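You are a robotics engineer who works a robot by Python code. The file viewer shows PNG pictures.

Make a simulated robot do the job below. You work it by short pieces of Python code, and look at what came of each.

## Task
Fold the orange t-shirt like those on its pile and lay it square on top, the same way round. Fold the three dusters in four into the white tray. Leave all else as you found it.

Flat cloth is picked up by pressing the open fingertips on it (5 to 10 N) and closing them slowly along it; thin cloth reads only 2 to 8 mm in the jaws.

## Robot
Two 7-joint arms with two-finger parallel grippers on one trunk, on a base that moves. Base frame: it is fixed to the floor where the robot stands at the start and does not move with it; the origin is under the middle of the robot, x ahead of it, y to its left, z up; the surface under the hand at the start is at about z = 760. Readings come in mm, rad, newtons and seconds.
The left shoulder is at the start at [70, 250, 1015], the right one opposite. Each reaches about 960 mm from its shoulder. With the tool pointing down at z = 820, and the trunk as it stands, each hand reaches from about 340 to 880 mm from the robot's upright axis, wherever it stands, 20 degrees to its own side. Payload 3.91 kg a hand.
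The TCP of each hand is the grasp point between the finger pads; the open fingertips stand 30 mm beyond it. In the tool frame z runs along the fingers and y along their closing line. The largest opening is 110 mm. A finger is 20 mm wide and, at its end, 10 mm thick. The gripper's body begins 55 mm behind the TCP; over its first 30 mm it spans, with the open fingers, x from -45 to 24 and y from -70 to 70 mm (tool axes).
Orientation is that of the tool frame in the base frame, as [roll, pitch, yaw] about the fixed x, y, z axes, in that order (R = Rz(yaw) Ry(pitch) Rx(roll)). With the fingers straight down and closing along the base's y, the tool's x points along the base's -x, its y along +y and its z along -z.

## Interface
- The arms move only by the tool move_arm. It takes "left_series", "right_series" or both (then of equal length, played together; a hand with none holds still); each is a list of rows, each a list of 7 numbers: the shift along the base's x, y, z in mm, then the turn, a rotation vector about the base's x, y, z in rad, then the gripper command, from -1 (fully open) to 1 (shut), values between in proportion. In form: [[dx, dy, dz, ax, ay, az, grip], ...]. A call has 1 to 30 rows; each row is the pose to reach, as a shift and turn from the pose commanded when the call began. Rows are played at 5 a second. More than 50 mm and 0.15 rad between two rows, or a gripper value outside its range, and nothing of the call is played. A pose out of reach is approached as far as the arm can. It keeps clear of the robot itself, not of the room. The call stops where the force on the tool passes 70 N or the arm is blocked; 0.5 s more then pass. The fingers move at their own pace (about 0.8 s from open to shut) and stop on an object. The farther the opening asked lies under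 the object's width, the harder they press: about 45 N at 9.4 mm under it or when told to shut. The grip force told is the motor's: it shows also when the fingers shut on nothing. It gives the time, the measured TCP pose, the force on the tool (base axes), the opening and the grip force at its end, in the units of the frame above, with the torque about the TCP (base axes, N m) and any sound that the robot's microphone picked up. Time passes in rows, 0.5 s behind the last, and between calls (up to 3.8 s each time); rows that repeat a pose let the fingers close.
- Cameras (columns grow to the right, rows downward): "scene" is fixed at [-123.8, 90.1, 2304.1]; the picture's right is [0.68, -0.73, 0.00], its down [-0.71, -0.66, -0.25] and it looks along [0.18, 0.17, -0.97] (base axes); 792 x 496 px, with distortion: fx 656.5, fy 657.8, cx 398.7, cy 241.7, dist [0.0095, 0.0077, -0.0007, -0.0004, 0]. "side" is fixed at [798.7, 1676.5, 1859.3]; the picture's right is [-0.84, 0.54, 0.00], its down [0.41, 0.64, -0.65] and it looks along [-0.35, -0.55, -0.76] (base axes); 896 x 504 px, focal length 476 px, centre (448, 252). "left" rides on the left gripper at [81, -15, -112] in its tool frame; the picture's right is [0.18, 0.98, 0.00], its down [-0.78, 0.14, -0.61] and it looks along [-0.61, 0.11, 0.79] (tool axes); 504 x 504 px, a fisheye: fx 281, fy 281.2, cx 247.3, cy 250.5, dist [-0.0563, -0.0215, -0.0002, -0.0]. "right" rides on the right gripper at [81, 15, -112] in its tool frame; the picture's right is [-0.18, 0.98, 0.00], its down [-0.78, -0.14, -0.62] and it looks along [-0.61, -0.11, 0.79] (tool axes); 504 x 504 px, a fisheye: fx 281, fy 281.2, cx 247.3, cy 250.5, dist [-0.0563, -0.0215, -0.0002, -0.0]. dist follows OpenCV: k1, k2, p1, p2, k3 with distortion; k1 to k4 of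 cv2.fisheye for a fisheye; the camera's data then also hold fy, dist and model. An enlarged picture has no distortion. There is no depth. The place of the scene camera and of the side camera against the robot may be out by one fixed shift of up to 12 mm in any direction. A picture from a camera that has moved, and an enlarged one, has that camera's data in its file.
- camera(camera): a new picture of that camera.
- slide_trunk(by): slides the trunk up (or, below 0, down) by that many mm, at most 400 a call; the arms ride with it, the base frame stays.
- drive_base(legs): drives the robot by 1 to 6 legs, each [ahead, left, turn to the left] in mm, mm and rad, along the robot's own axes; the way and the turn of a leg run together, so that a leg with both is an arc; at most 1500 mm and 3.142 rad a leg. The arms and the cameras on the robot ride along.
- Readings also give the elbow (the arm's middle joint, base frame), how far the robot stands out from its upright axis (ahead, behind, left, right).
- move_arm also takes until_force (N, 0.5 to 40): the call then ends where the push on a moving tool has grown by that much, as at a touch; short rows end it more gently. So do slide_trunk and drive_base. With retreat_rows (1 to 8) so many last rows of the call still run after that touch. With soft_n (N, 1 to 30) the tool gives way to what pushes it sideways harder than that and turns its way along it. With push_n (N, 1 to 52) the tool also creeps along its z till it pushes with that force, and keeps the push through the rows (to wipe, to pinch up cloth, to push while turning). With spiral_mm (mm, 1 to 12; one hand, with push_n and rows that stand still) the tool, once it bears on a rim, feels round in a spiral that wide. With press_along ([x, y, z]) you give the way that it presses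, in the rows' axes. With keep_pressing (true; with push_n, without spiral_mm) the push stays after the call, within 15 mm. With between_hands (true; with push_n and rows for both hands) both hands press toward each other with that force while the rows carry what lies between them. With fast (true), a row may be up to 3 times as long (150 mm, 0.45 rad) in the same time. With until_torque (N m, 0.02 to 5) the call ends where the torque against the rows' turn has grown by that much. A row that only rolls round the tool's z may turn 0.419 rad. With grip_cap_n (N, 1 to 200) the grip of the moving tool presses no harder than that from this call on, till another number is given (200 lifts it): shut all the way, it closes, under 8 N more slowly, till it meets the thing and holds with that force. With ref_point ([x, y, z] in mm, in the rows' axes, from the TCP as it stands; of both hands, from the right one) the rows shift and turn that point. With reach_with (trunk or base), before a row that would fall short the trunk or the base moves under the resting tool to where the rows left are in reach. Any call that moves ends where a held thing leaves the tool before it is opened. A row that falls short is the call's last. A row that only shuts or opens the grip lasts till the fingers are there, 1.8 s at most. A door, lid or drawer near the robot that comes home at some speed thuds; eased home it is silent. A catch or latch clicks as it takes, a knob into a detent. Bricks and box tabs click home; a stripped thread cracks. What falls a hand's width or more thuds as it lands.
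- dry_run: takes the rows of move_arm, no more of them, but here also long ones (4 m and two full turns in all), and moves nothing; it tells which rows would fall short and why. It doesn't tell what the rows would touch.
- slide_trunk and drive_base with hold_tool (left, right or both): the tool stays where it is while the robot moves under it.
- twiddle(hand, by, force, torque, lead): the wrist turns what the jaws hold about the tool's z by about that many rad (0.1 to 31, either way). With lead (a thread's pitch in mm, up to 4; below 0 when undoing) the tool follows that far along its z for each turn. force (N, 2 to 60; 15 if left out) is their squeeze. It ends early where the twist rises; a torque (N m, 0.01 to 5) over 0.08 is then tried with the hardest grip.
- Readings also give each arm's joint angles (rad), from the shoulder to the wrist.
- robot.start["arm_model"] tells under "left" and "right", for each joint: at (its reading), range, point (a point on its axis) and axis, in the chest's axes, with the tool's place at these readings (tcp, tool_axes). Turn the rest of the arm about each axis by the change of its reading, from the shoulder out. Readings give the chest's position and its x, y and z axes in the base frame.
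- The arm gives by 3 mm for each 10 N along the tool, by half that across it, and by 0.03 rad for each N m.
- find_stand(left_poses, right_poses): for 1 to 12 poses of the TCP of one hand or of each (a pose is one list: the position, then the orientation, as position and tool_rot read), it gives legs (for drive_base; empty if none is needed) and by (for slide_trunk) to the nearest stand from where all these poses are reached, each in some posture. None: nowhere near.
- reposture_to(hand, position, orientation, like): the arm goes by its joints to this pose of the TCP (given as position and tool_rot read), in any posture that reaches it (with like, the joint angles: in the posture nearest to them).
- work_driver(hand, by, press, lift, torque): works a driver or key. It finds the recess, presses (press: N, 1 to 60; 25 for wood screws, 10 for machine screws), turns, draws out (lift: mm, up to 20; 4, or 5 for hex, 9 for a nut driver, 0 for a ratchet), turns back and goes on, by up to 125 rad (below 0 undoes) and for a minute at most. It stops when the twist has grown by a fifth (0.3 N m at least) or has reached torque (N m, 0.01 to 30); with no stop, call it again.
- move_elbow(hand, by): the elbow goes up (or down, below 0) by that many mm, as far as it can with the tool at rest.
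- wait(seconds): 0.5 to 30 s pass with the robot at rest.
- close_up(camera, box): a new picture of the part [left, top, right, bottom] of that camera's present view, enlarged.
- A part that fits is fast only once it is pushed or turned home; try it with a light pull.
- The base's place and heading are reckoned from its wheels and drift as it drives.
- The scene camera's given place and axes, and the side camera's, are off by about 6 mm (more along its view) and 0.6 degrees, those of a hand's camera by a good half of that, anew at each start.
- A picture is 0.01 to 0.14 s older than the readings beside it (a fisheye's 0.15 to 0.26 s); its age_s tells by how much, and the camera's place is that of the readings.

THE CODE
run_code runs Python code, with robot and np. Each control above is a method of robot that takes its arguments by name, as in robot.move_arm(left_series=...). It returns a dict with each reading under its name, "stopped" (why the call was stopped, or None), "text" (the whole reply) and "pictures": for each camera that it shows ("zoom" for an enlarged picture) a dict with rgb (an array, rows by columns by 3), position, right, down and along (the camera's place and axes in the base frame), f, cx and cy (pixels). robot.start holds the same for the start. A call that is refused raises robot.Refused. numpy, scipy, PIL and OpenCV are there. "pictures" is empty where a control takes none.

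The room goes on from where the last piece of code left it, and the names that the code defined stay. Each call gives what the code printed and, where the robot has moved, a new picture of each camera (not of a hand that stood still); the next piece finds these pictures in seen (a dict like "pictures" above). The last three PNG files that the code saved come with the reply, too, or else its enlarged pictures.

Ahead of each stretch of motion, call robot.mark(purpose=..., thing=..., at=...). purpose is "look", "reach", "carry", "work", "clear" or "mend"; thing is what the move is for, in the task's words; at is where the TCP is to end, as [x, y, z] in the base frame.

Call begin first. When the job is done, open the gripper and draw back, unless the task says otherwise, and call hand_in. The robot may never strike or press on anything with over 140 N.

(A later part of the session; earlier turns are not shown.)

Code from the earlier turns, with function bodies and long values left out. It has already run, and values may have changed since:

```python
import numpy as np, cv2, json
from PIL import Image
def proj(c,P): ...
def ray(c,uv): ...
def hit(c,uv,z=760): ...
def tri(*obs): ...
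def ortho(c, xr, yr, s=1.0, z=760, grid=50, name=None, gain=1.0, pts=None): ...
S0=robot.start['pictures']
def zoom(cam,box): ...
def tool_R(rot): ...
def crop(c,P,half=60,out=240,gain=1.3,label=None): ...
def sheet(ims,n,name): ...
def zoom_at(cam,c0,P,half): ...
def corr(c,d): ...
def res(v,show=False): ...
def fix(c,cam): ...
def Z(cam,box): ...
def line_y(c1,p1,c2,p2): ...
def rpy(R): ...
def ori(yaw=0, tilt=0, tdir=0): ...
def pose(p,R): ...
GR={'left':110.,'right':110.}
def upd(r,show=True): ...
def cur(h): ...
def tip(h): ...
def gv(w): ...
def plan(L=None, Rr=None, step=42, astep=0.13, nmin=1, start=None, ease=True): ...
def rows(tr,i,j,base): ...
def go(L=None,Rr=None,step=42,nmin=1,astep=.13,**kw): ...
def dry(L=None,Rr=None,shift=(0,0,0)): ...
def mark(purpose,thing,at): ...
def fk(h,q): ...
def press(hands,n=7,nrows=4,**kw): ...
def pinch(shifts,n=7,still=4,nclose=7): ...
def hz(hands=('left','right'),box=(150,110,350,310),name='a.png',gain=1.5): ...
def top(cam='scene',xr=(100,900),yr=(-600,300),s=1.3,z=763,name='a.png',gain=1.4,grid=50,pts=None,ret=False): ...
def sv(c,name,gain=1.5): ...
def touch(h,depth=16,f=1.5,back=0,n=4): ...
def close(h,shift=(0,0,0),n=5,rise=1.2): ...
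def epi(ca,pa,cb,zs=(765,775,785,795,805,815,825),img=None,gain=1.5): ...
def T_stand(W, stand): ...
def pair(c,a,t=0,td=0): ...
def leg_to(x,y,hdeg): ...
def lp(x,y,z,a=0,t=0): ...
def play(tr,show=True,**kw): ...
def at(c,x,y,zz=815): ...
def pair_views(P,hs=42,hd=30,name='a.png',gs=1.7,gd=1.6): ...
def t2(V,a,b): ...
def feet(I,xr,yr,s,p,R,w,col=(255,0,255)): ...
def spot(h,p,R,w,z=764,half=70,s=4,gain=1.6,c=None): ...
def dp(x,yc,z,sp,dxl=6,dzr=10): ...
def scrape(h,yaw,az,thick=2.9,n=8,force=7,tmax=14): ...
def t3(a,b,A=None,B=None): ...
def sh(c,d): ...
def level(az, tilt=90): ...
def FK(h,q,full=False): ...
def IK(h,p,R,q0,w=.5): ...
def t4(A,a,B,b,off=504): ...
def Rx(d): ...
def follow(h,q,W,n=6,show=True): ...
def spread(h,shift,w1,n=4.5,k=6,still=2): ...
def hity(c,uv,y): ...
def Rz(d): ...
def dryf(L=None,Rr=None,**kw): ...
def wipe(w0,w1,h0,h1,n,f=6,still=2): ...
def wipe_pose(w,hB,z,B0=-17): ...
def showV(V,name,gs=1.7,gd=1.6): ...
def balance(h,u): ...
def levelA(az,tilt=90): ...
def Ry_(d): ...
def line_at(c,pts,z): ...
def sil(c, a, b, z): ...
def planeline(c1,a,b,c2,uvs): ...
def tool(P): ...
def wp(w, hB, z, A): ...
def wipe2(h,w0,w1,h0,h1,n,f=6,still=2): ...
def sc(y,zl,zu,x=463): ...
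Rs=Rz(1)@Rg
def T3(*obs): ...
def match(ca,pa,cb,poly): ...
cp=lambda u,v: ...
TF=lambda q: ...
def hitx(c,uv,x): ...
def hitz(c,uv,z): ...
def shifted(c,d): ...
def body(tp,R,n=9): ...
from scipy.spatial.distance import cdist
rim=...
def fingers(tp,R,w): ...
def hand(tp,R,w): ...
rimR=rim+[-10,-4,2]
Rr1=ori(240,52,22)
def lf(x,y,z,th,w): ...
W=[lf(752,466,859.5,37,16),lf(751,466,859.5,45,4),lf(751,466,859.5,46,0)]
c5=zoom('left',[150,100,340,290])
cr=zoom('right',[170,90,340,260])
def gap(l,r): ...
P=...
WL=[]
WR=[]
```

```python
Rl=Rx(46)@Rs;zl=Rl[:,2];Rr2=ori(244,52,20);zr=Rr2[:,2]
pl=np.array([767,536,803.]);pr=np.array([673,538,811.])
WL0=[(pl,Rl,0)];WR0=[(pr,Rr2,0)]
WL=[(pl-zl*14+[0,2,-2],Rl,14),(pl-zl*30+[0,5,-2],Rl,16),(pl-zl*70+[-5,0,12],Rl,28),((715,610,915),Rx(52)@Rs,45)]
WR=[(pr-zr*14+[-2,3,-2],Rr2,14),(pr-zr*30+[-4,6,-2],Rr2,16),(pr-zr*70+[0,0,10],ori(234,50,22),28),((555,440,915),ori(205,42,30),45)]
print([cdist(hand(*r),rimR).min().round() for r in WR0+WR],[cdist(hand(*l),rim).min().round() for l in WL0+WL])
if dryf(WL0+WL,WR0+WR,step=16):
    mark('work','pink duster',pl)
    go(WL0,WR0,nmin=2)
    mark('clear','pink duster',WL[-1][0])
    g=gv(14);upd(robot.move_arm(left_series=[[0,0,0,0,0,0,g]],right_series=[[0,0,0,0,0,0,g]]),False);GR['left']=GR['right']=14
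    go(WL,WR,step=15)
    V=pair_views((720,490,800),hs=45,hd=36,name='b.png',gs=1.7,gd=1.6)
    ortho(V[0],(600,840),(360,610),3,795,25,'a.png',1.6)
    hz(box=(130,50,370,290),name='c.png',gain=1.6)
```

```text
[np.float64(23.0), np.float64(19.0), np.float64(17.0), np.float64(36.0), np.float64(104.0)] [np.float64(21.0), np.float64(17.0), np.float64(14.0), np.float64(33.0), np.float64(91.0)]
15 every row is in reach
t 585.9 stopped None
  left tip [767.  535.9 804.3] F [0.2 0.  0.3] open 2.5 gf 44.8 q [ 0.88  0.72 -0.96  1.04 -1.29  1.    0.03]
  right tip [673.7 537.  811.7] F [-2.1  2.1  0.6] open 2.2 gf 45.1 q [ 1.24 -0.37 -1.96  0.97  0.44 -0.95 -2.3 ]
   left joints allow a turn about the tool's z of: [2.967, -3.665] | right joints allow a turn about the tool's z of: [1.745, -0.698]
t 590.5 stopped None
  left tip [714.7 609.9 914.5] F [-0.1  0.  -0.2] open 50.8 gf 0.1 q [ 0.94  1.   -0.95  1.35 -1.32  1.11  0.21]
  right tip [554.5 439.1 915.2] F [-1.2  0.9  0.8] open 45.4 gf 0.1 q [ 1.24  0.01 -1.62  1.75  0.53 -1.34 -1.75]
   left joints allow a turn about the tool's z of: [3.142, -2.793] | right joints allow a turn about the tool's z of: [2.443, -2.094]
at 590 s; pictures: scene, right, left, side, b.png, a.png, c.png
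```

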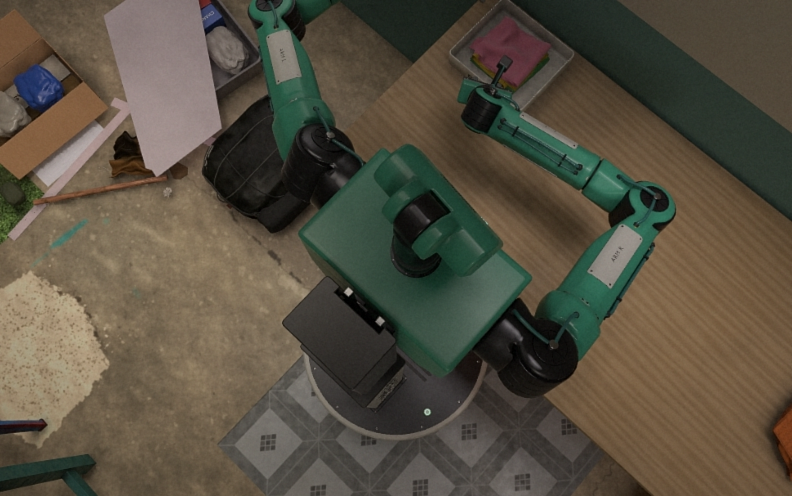

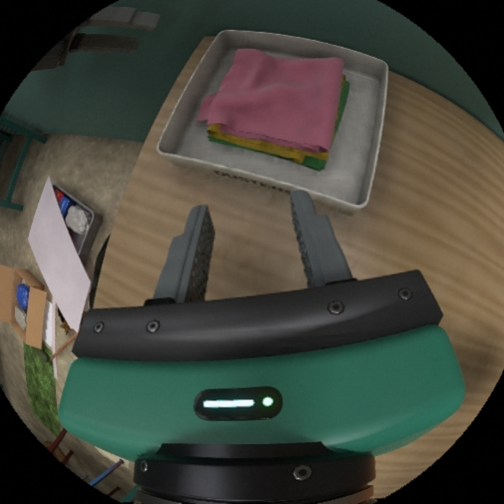

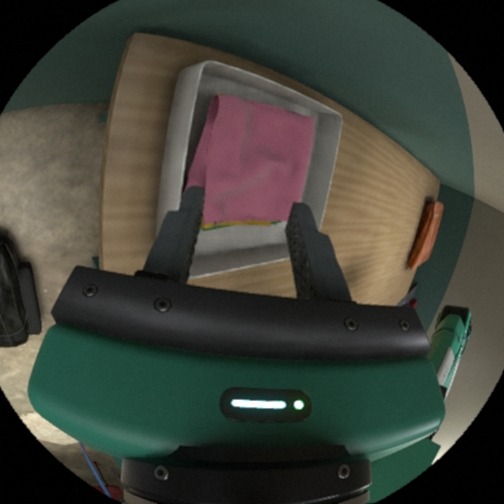

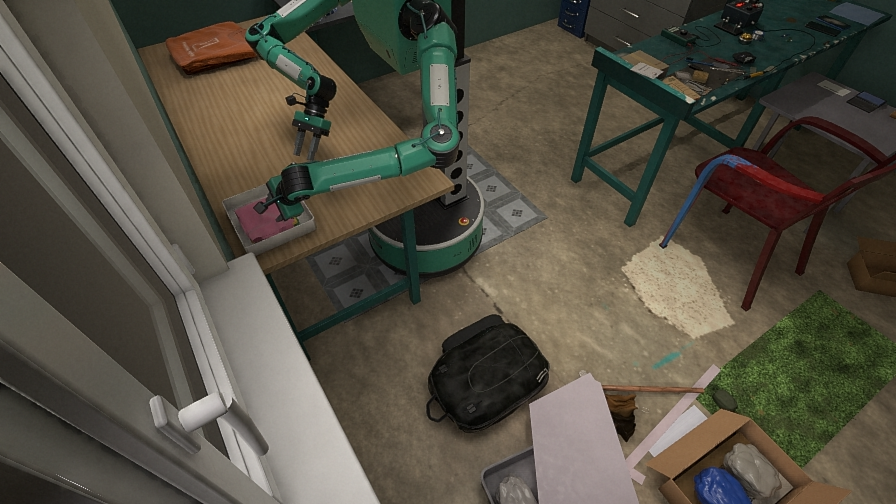

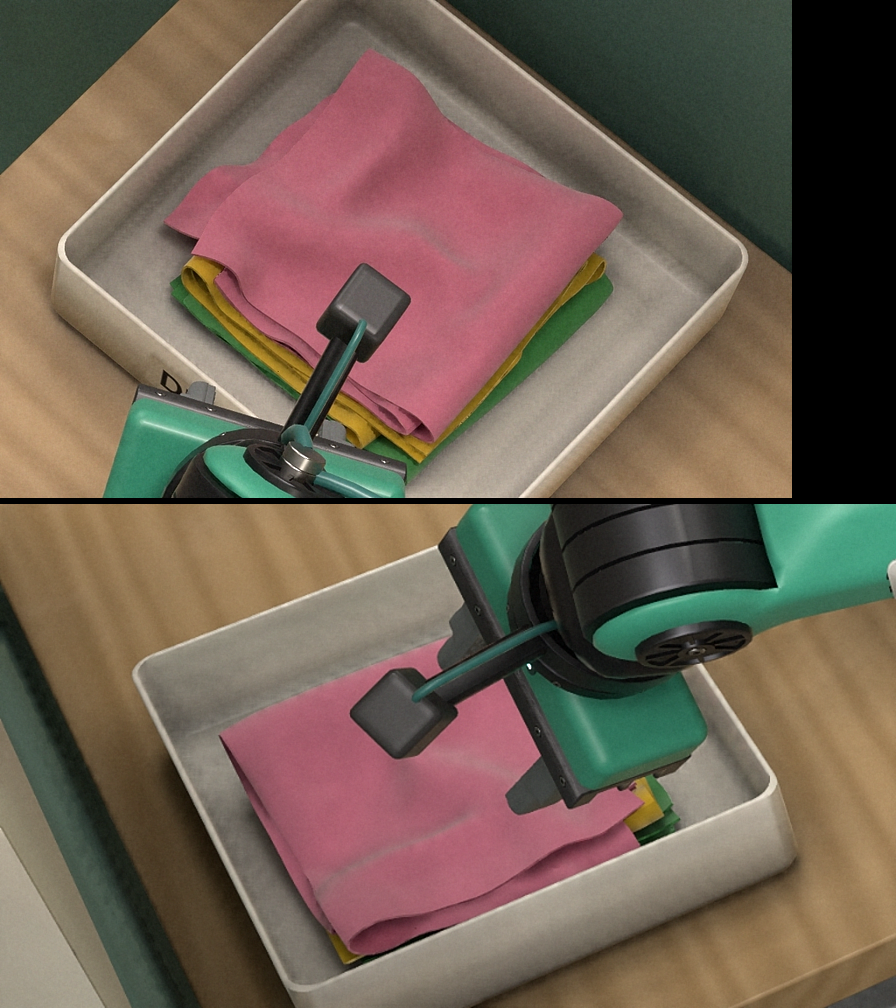

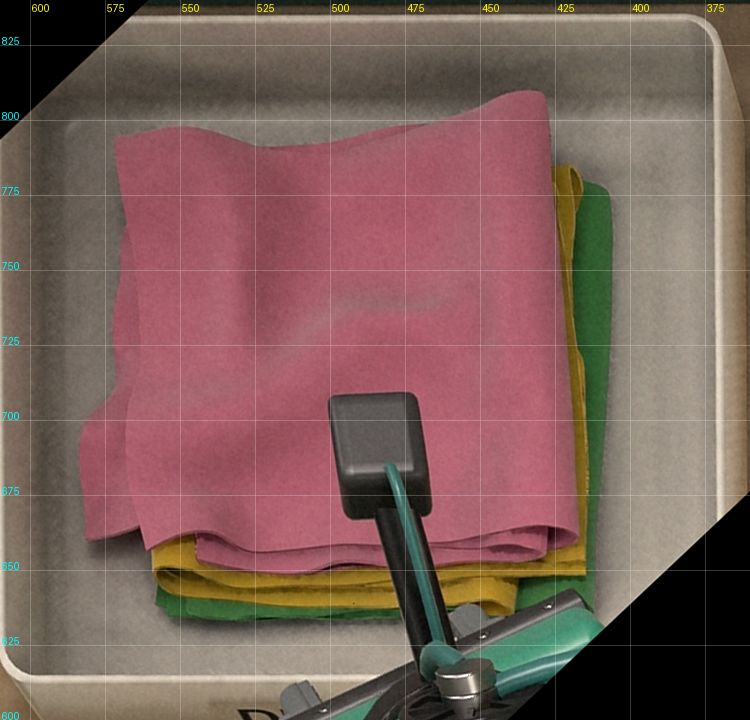

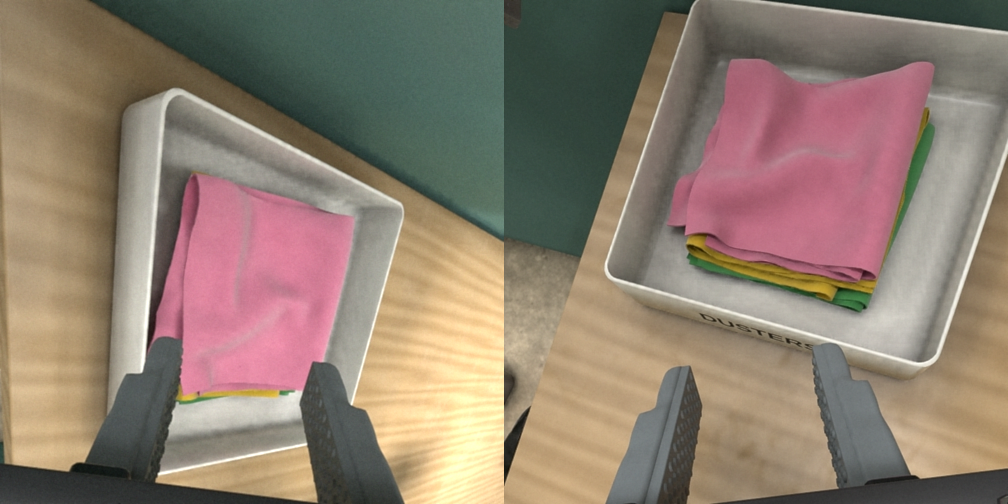

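```python
c6=zoom('right',[190,80,260,150]);sv(c6,'a.png',1.7)
Vy=pair_views((670,560,790),hs=16,hd=16,name='b.png',gs=1.8,gd=1.8)
c7=zoom('right',[185,35,365,185]);sv(c7,'c.png',1.6)
```

```text
at 590 s; pictures: a.png, b.png, c.png
```

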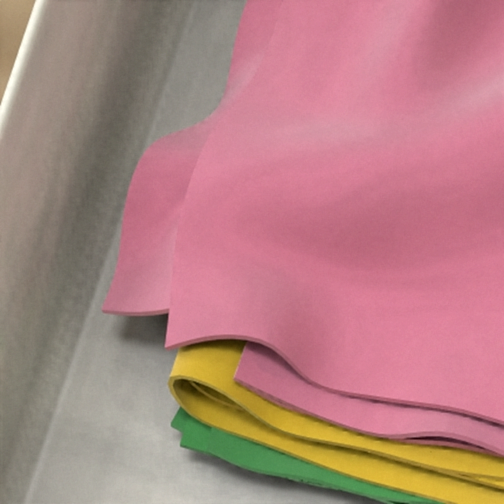

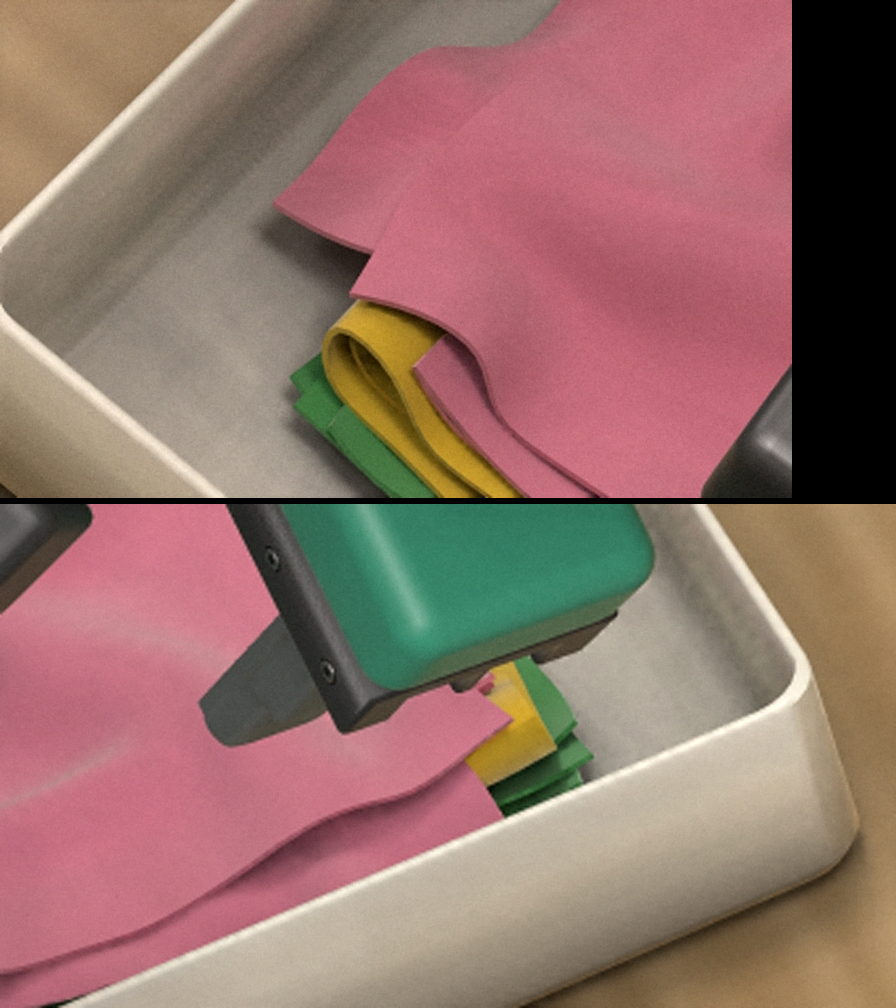

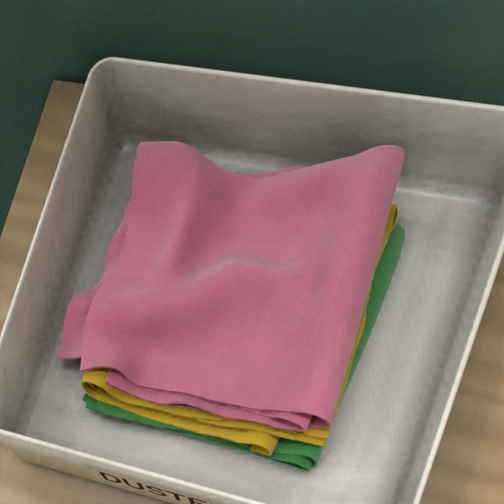

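```python
print('outer',t2(Vy,(351,293),(513,719)))
for d in [(3,9,-3),(3,5,0)]:
    cc=shifted(c6,d)
    print(d,'inner',T3((cc,(103,311)),(Vy[0],(275,205))),'outer',T3((cc,(165,347)),(Vy[0],(351,293))),'tail',T3((cc,(235,380)),(Vy[0],(413,371))),'yel',T3((cc,(170,382)),(Vy[0],(325,345))))
print('nose',t2(V,(371,49),(350,948)),'far fold',t2(V,(623,214),(220,736)),'near fold',T3((shifted(c7,(3,7,-2)),(328,428)),(V[0],(433,444))))
```

```text
outer (array([656.6, 560.4, 795.9]), 0.3)
(3, 9, -3) inner (array([680.6, 593.6, 754.5]), array([0.5, 0.5])) outer (array([671. , 569.5, 765.7]), array([0.7, 0.7])) tail (array([671.3, 554.5, 757.4]), array([1., 1.])) yel (array([665.9, 569.1, 757.6]), array([0.2, 0.2]))
(3, 5, 0) inner (array([686.2, 597. , 744.4]), array([0.1, 0.1])) outer (array([677.7, 573.5, 753.2]), array([0.5, 0.5])) tail (array([679.6, 559.4, 741.1]), array([1., 1.])) yel (array([672.3, 573.1, 745. ]), array([0.2, 0.2]))
nose (array([794.1, 570.9, 794.3]), 0.6) far fold (array([802.4, 426.6, 804.9]), 0.4) near fold (array([648.8, 411.1, 818. ]), array([0.8, 0.8]))
at 590 s; pictures: none, as the robot has not moved
```

```python
c=robot.camera(camera='scene')['pictures']['scene']
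s1=zoom('side',[155,10,275,85]);sv(s1,'a.png',1.6)
s2=zoom('scene',[700,380,792,496]);sv(s2,'b.png',1.6)
sheet([Image.fromarray(np.clip(S0['side']['rgb']*1.4,0,255).astype(np.uint8)),Image.fromarray(np.clip(robot.camera(camera='side')['pictures']['side']['rgb']*1.4,0,255).astype(np.uint8))],1,'c.png')
```

```text
at 590 s; pictures: a.png, b.png, c.png
```

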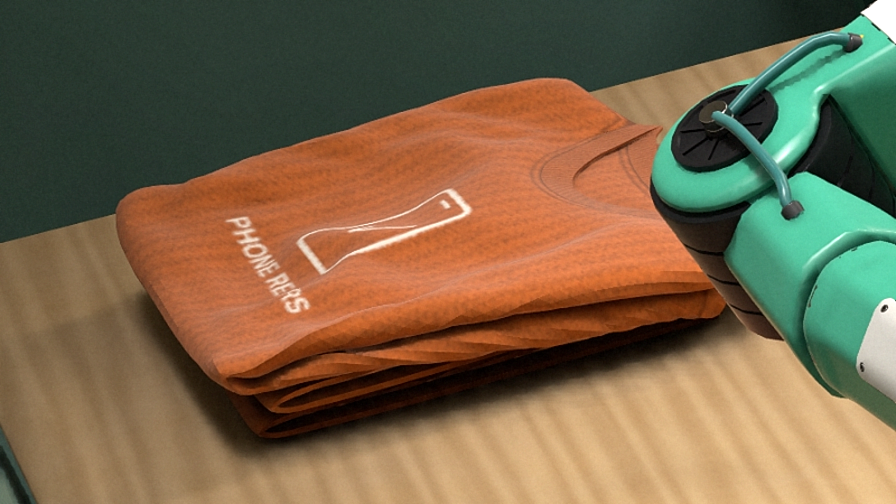

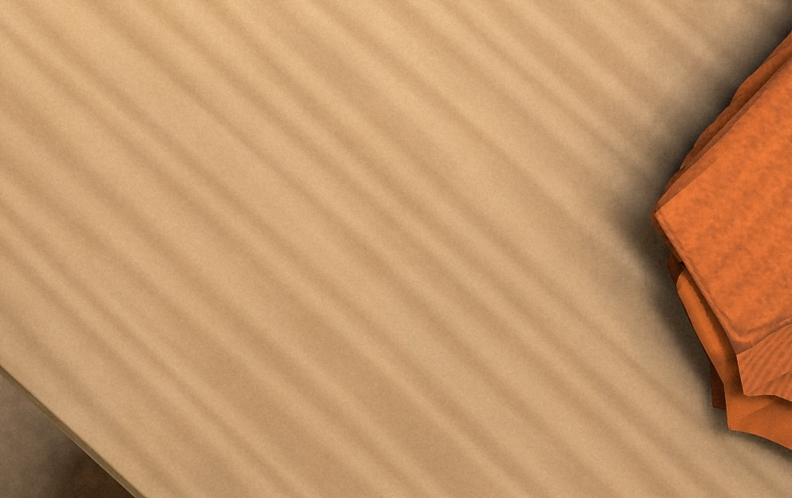

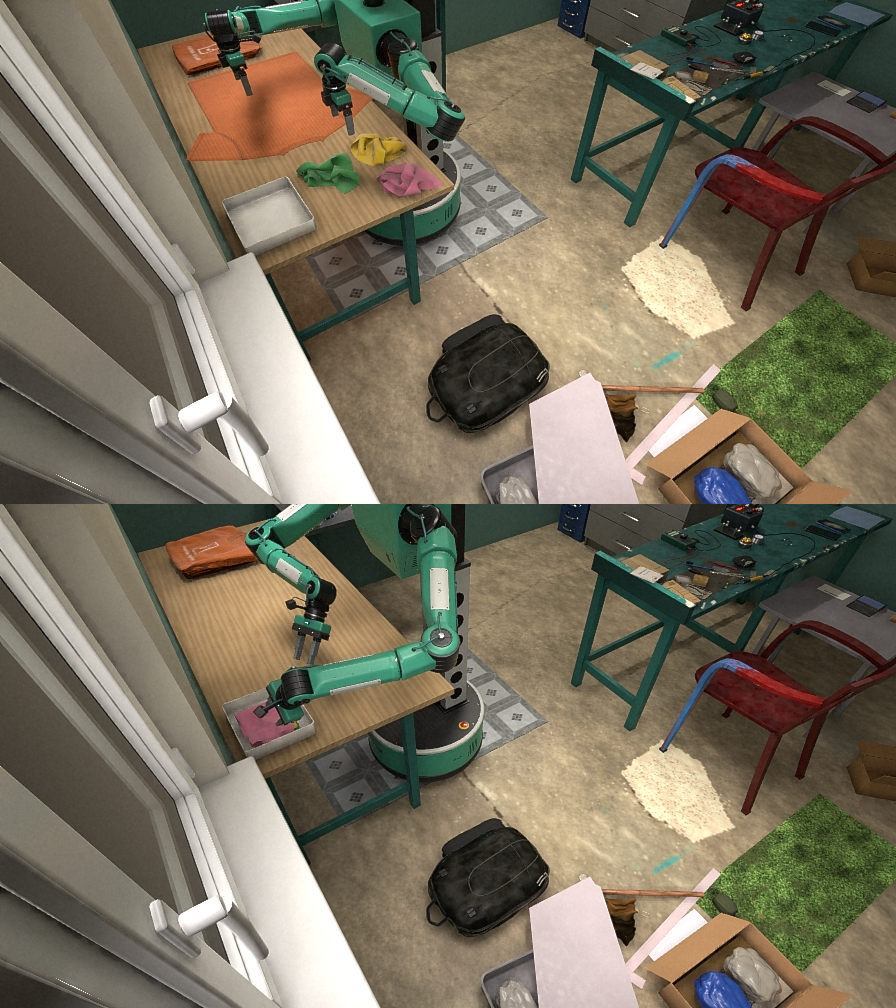

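```python
WL=[((540,640,990),Rx(62)@Rs,110)];WR=[((450,270,975),ori(190,28,35),110)]
if dryf(WL,WR,step=36):
    mark('clear','dusters',WL[-1][0])
    go(WL,WR,step=36)
    V=pair_views((720,490,790),hs=52,hd=40,name='a.png',gs=1.7,gd=1.6)
    ortho(V[0],(590,850),(350,620),2.8,792,25,'b.png',1.6)
    s1=zoom('side',[155,10,275,85]);sv(s1,'c.png',1.6)
```

```text
7 every row is in reach
t 592.4 stopped None
  left tip [539.6 640.3 990.7] F [ 0.2 -0.1  0.3] open 109.8 gf 0.1 q [ 0.83  1.51 -0.91  1.96 -1.32  1.03  0.41]
  right tip [450.4 270.8 975.2] F [-0.6 -0.1  0. ] open 110.2 gf 0.0 q [ 1.23  0.35 -1.42  2.28  0.87 -1.64 -1.5 ]
   left joints allow a turn about the tool's z of: [3.316, -2.443] | right joints allow a turn about the tool's z of: [4.887, -2.793]
at 592 s; pictures: scene, right, left, side, a.png, b.png, c.png
```

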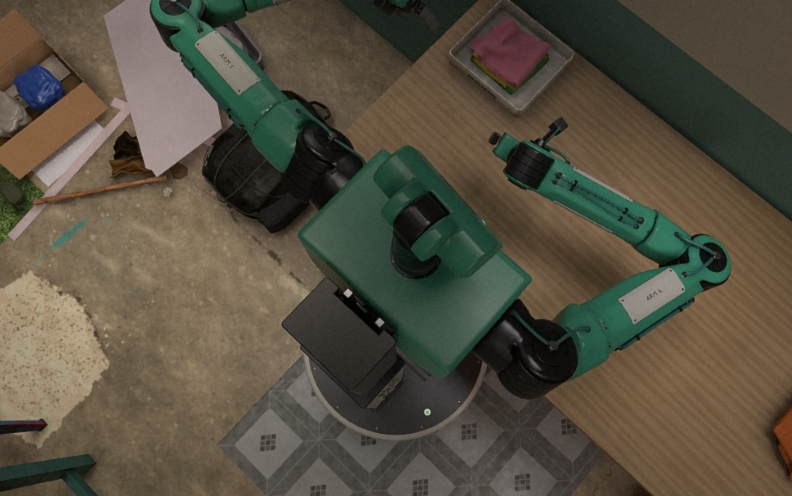

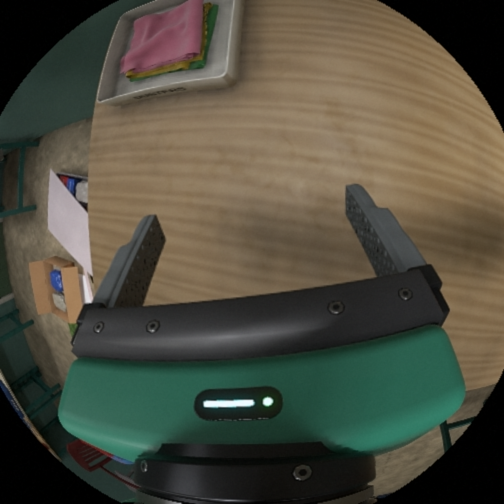

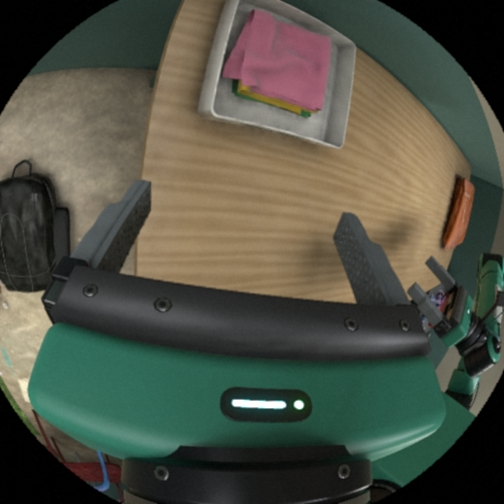

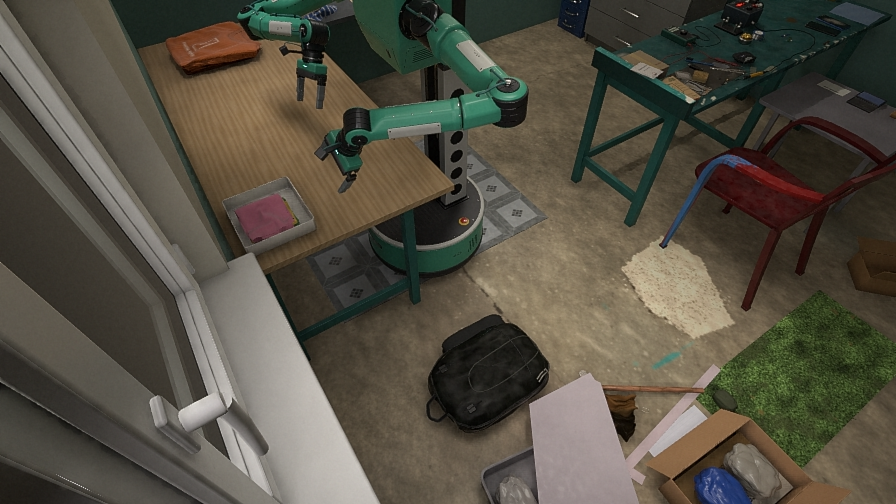

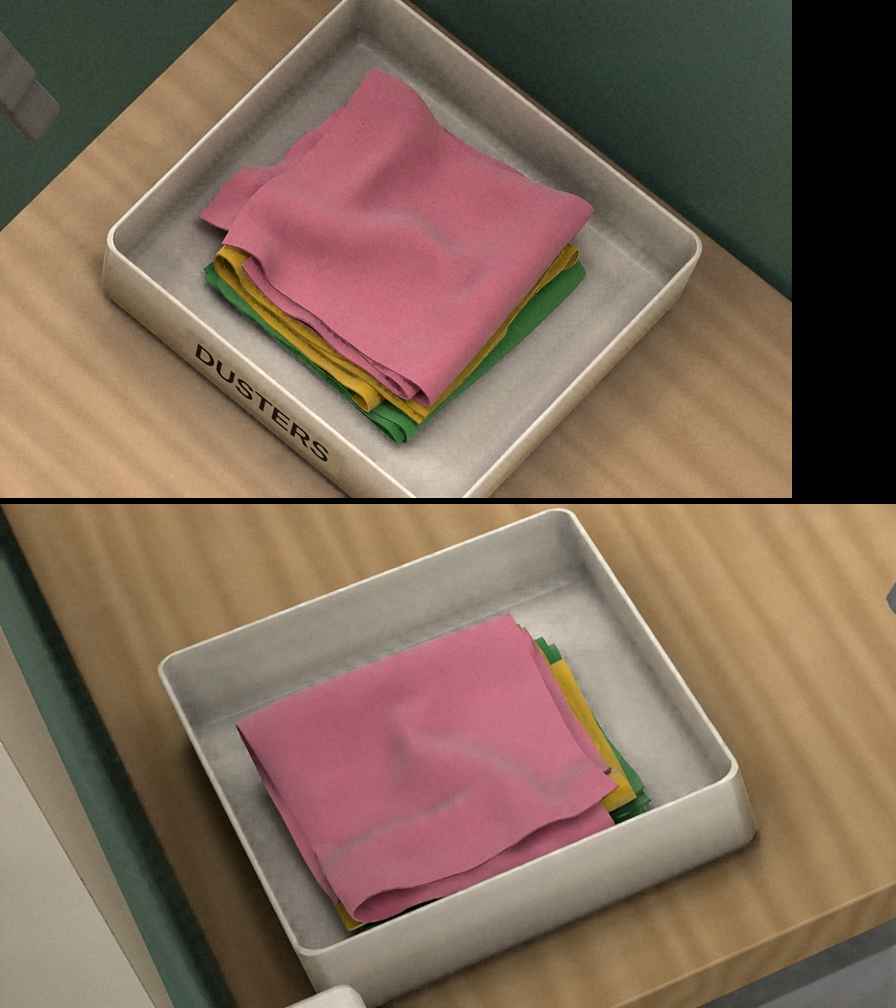

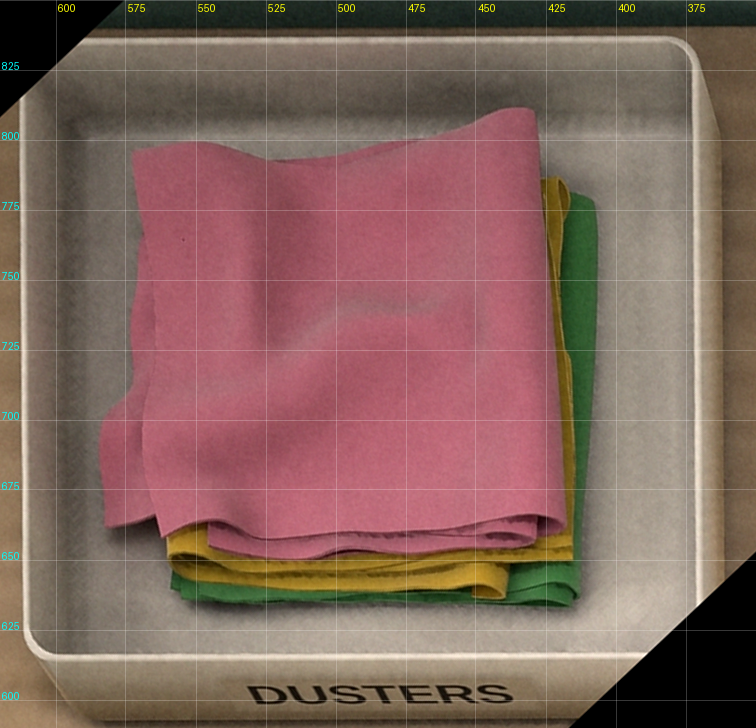

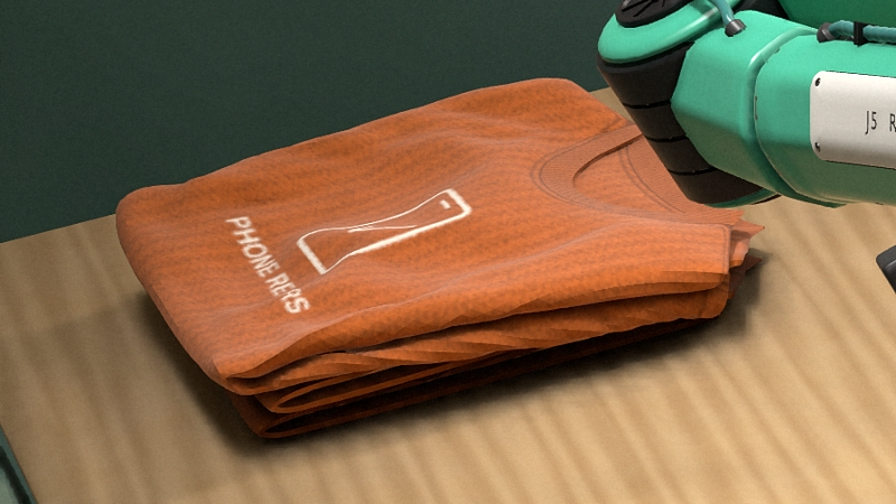

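Request:
hand_in()

```text
Handed in.
```

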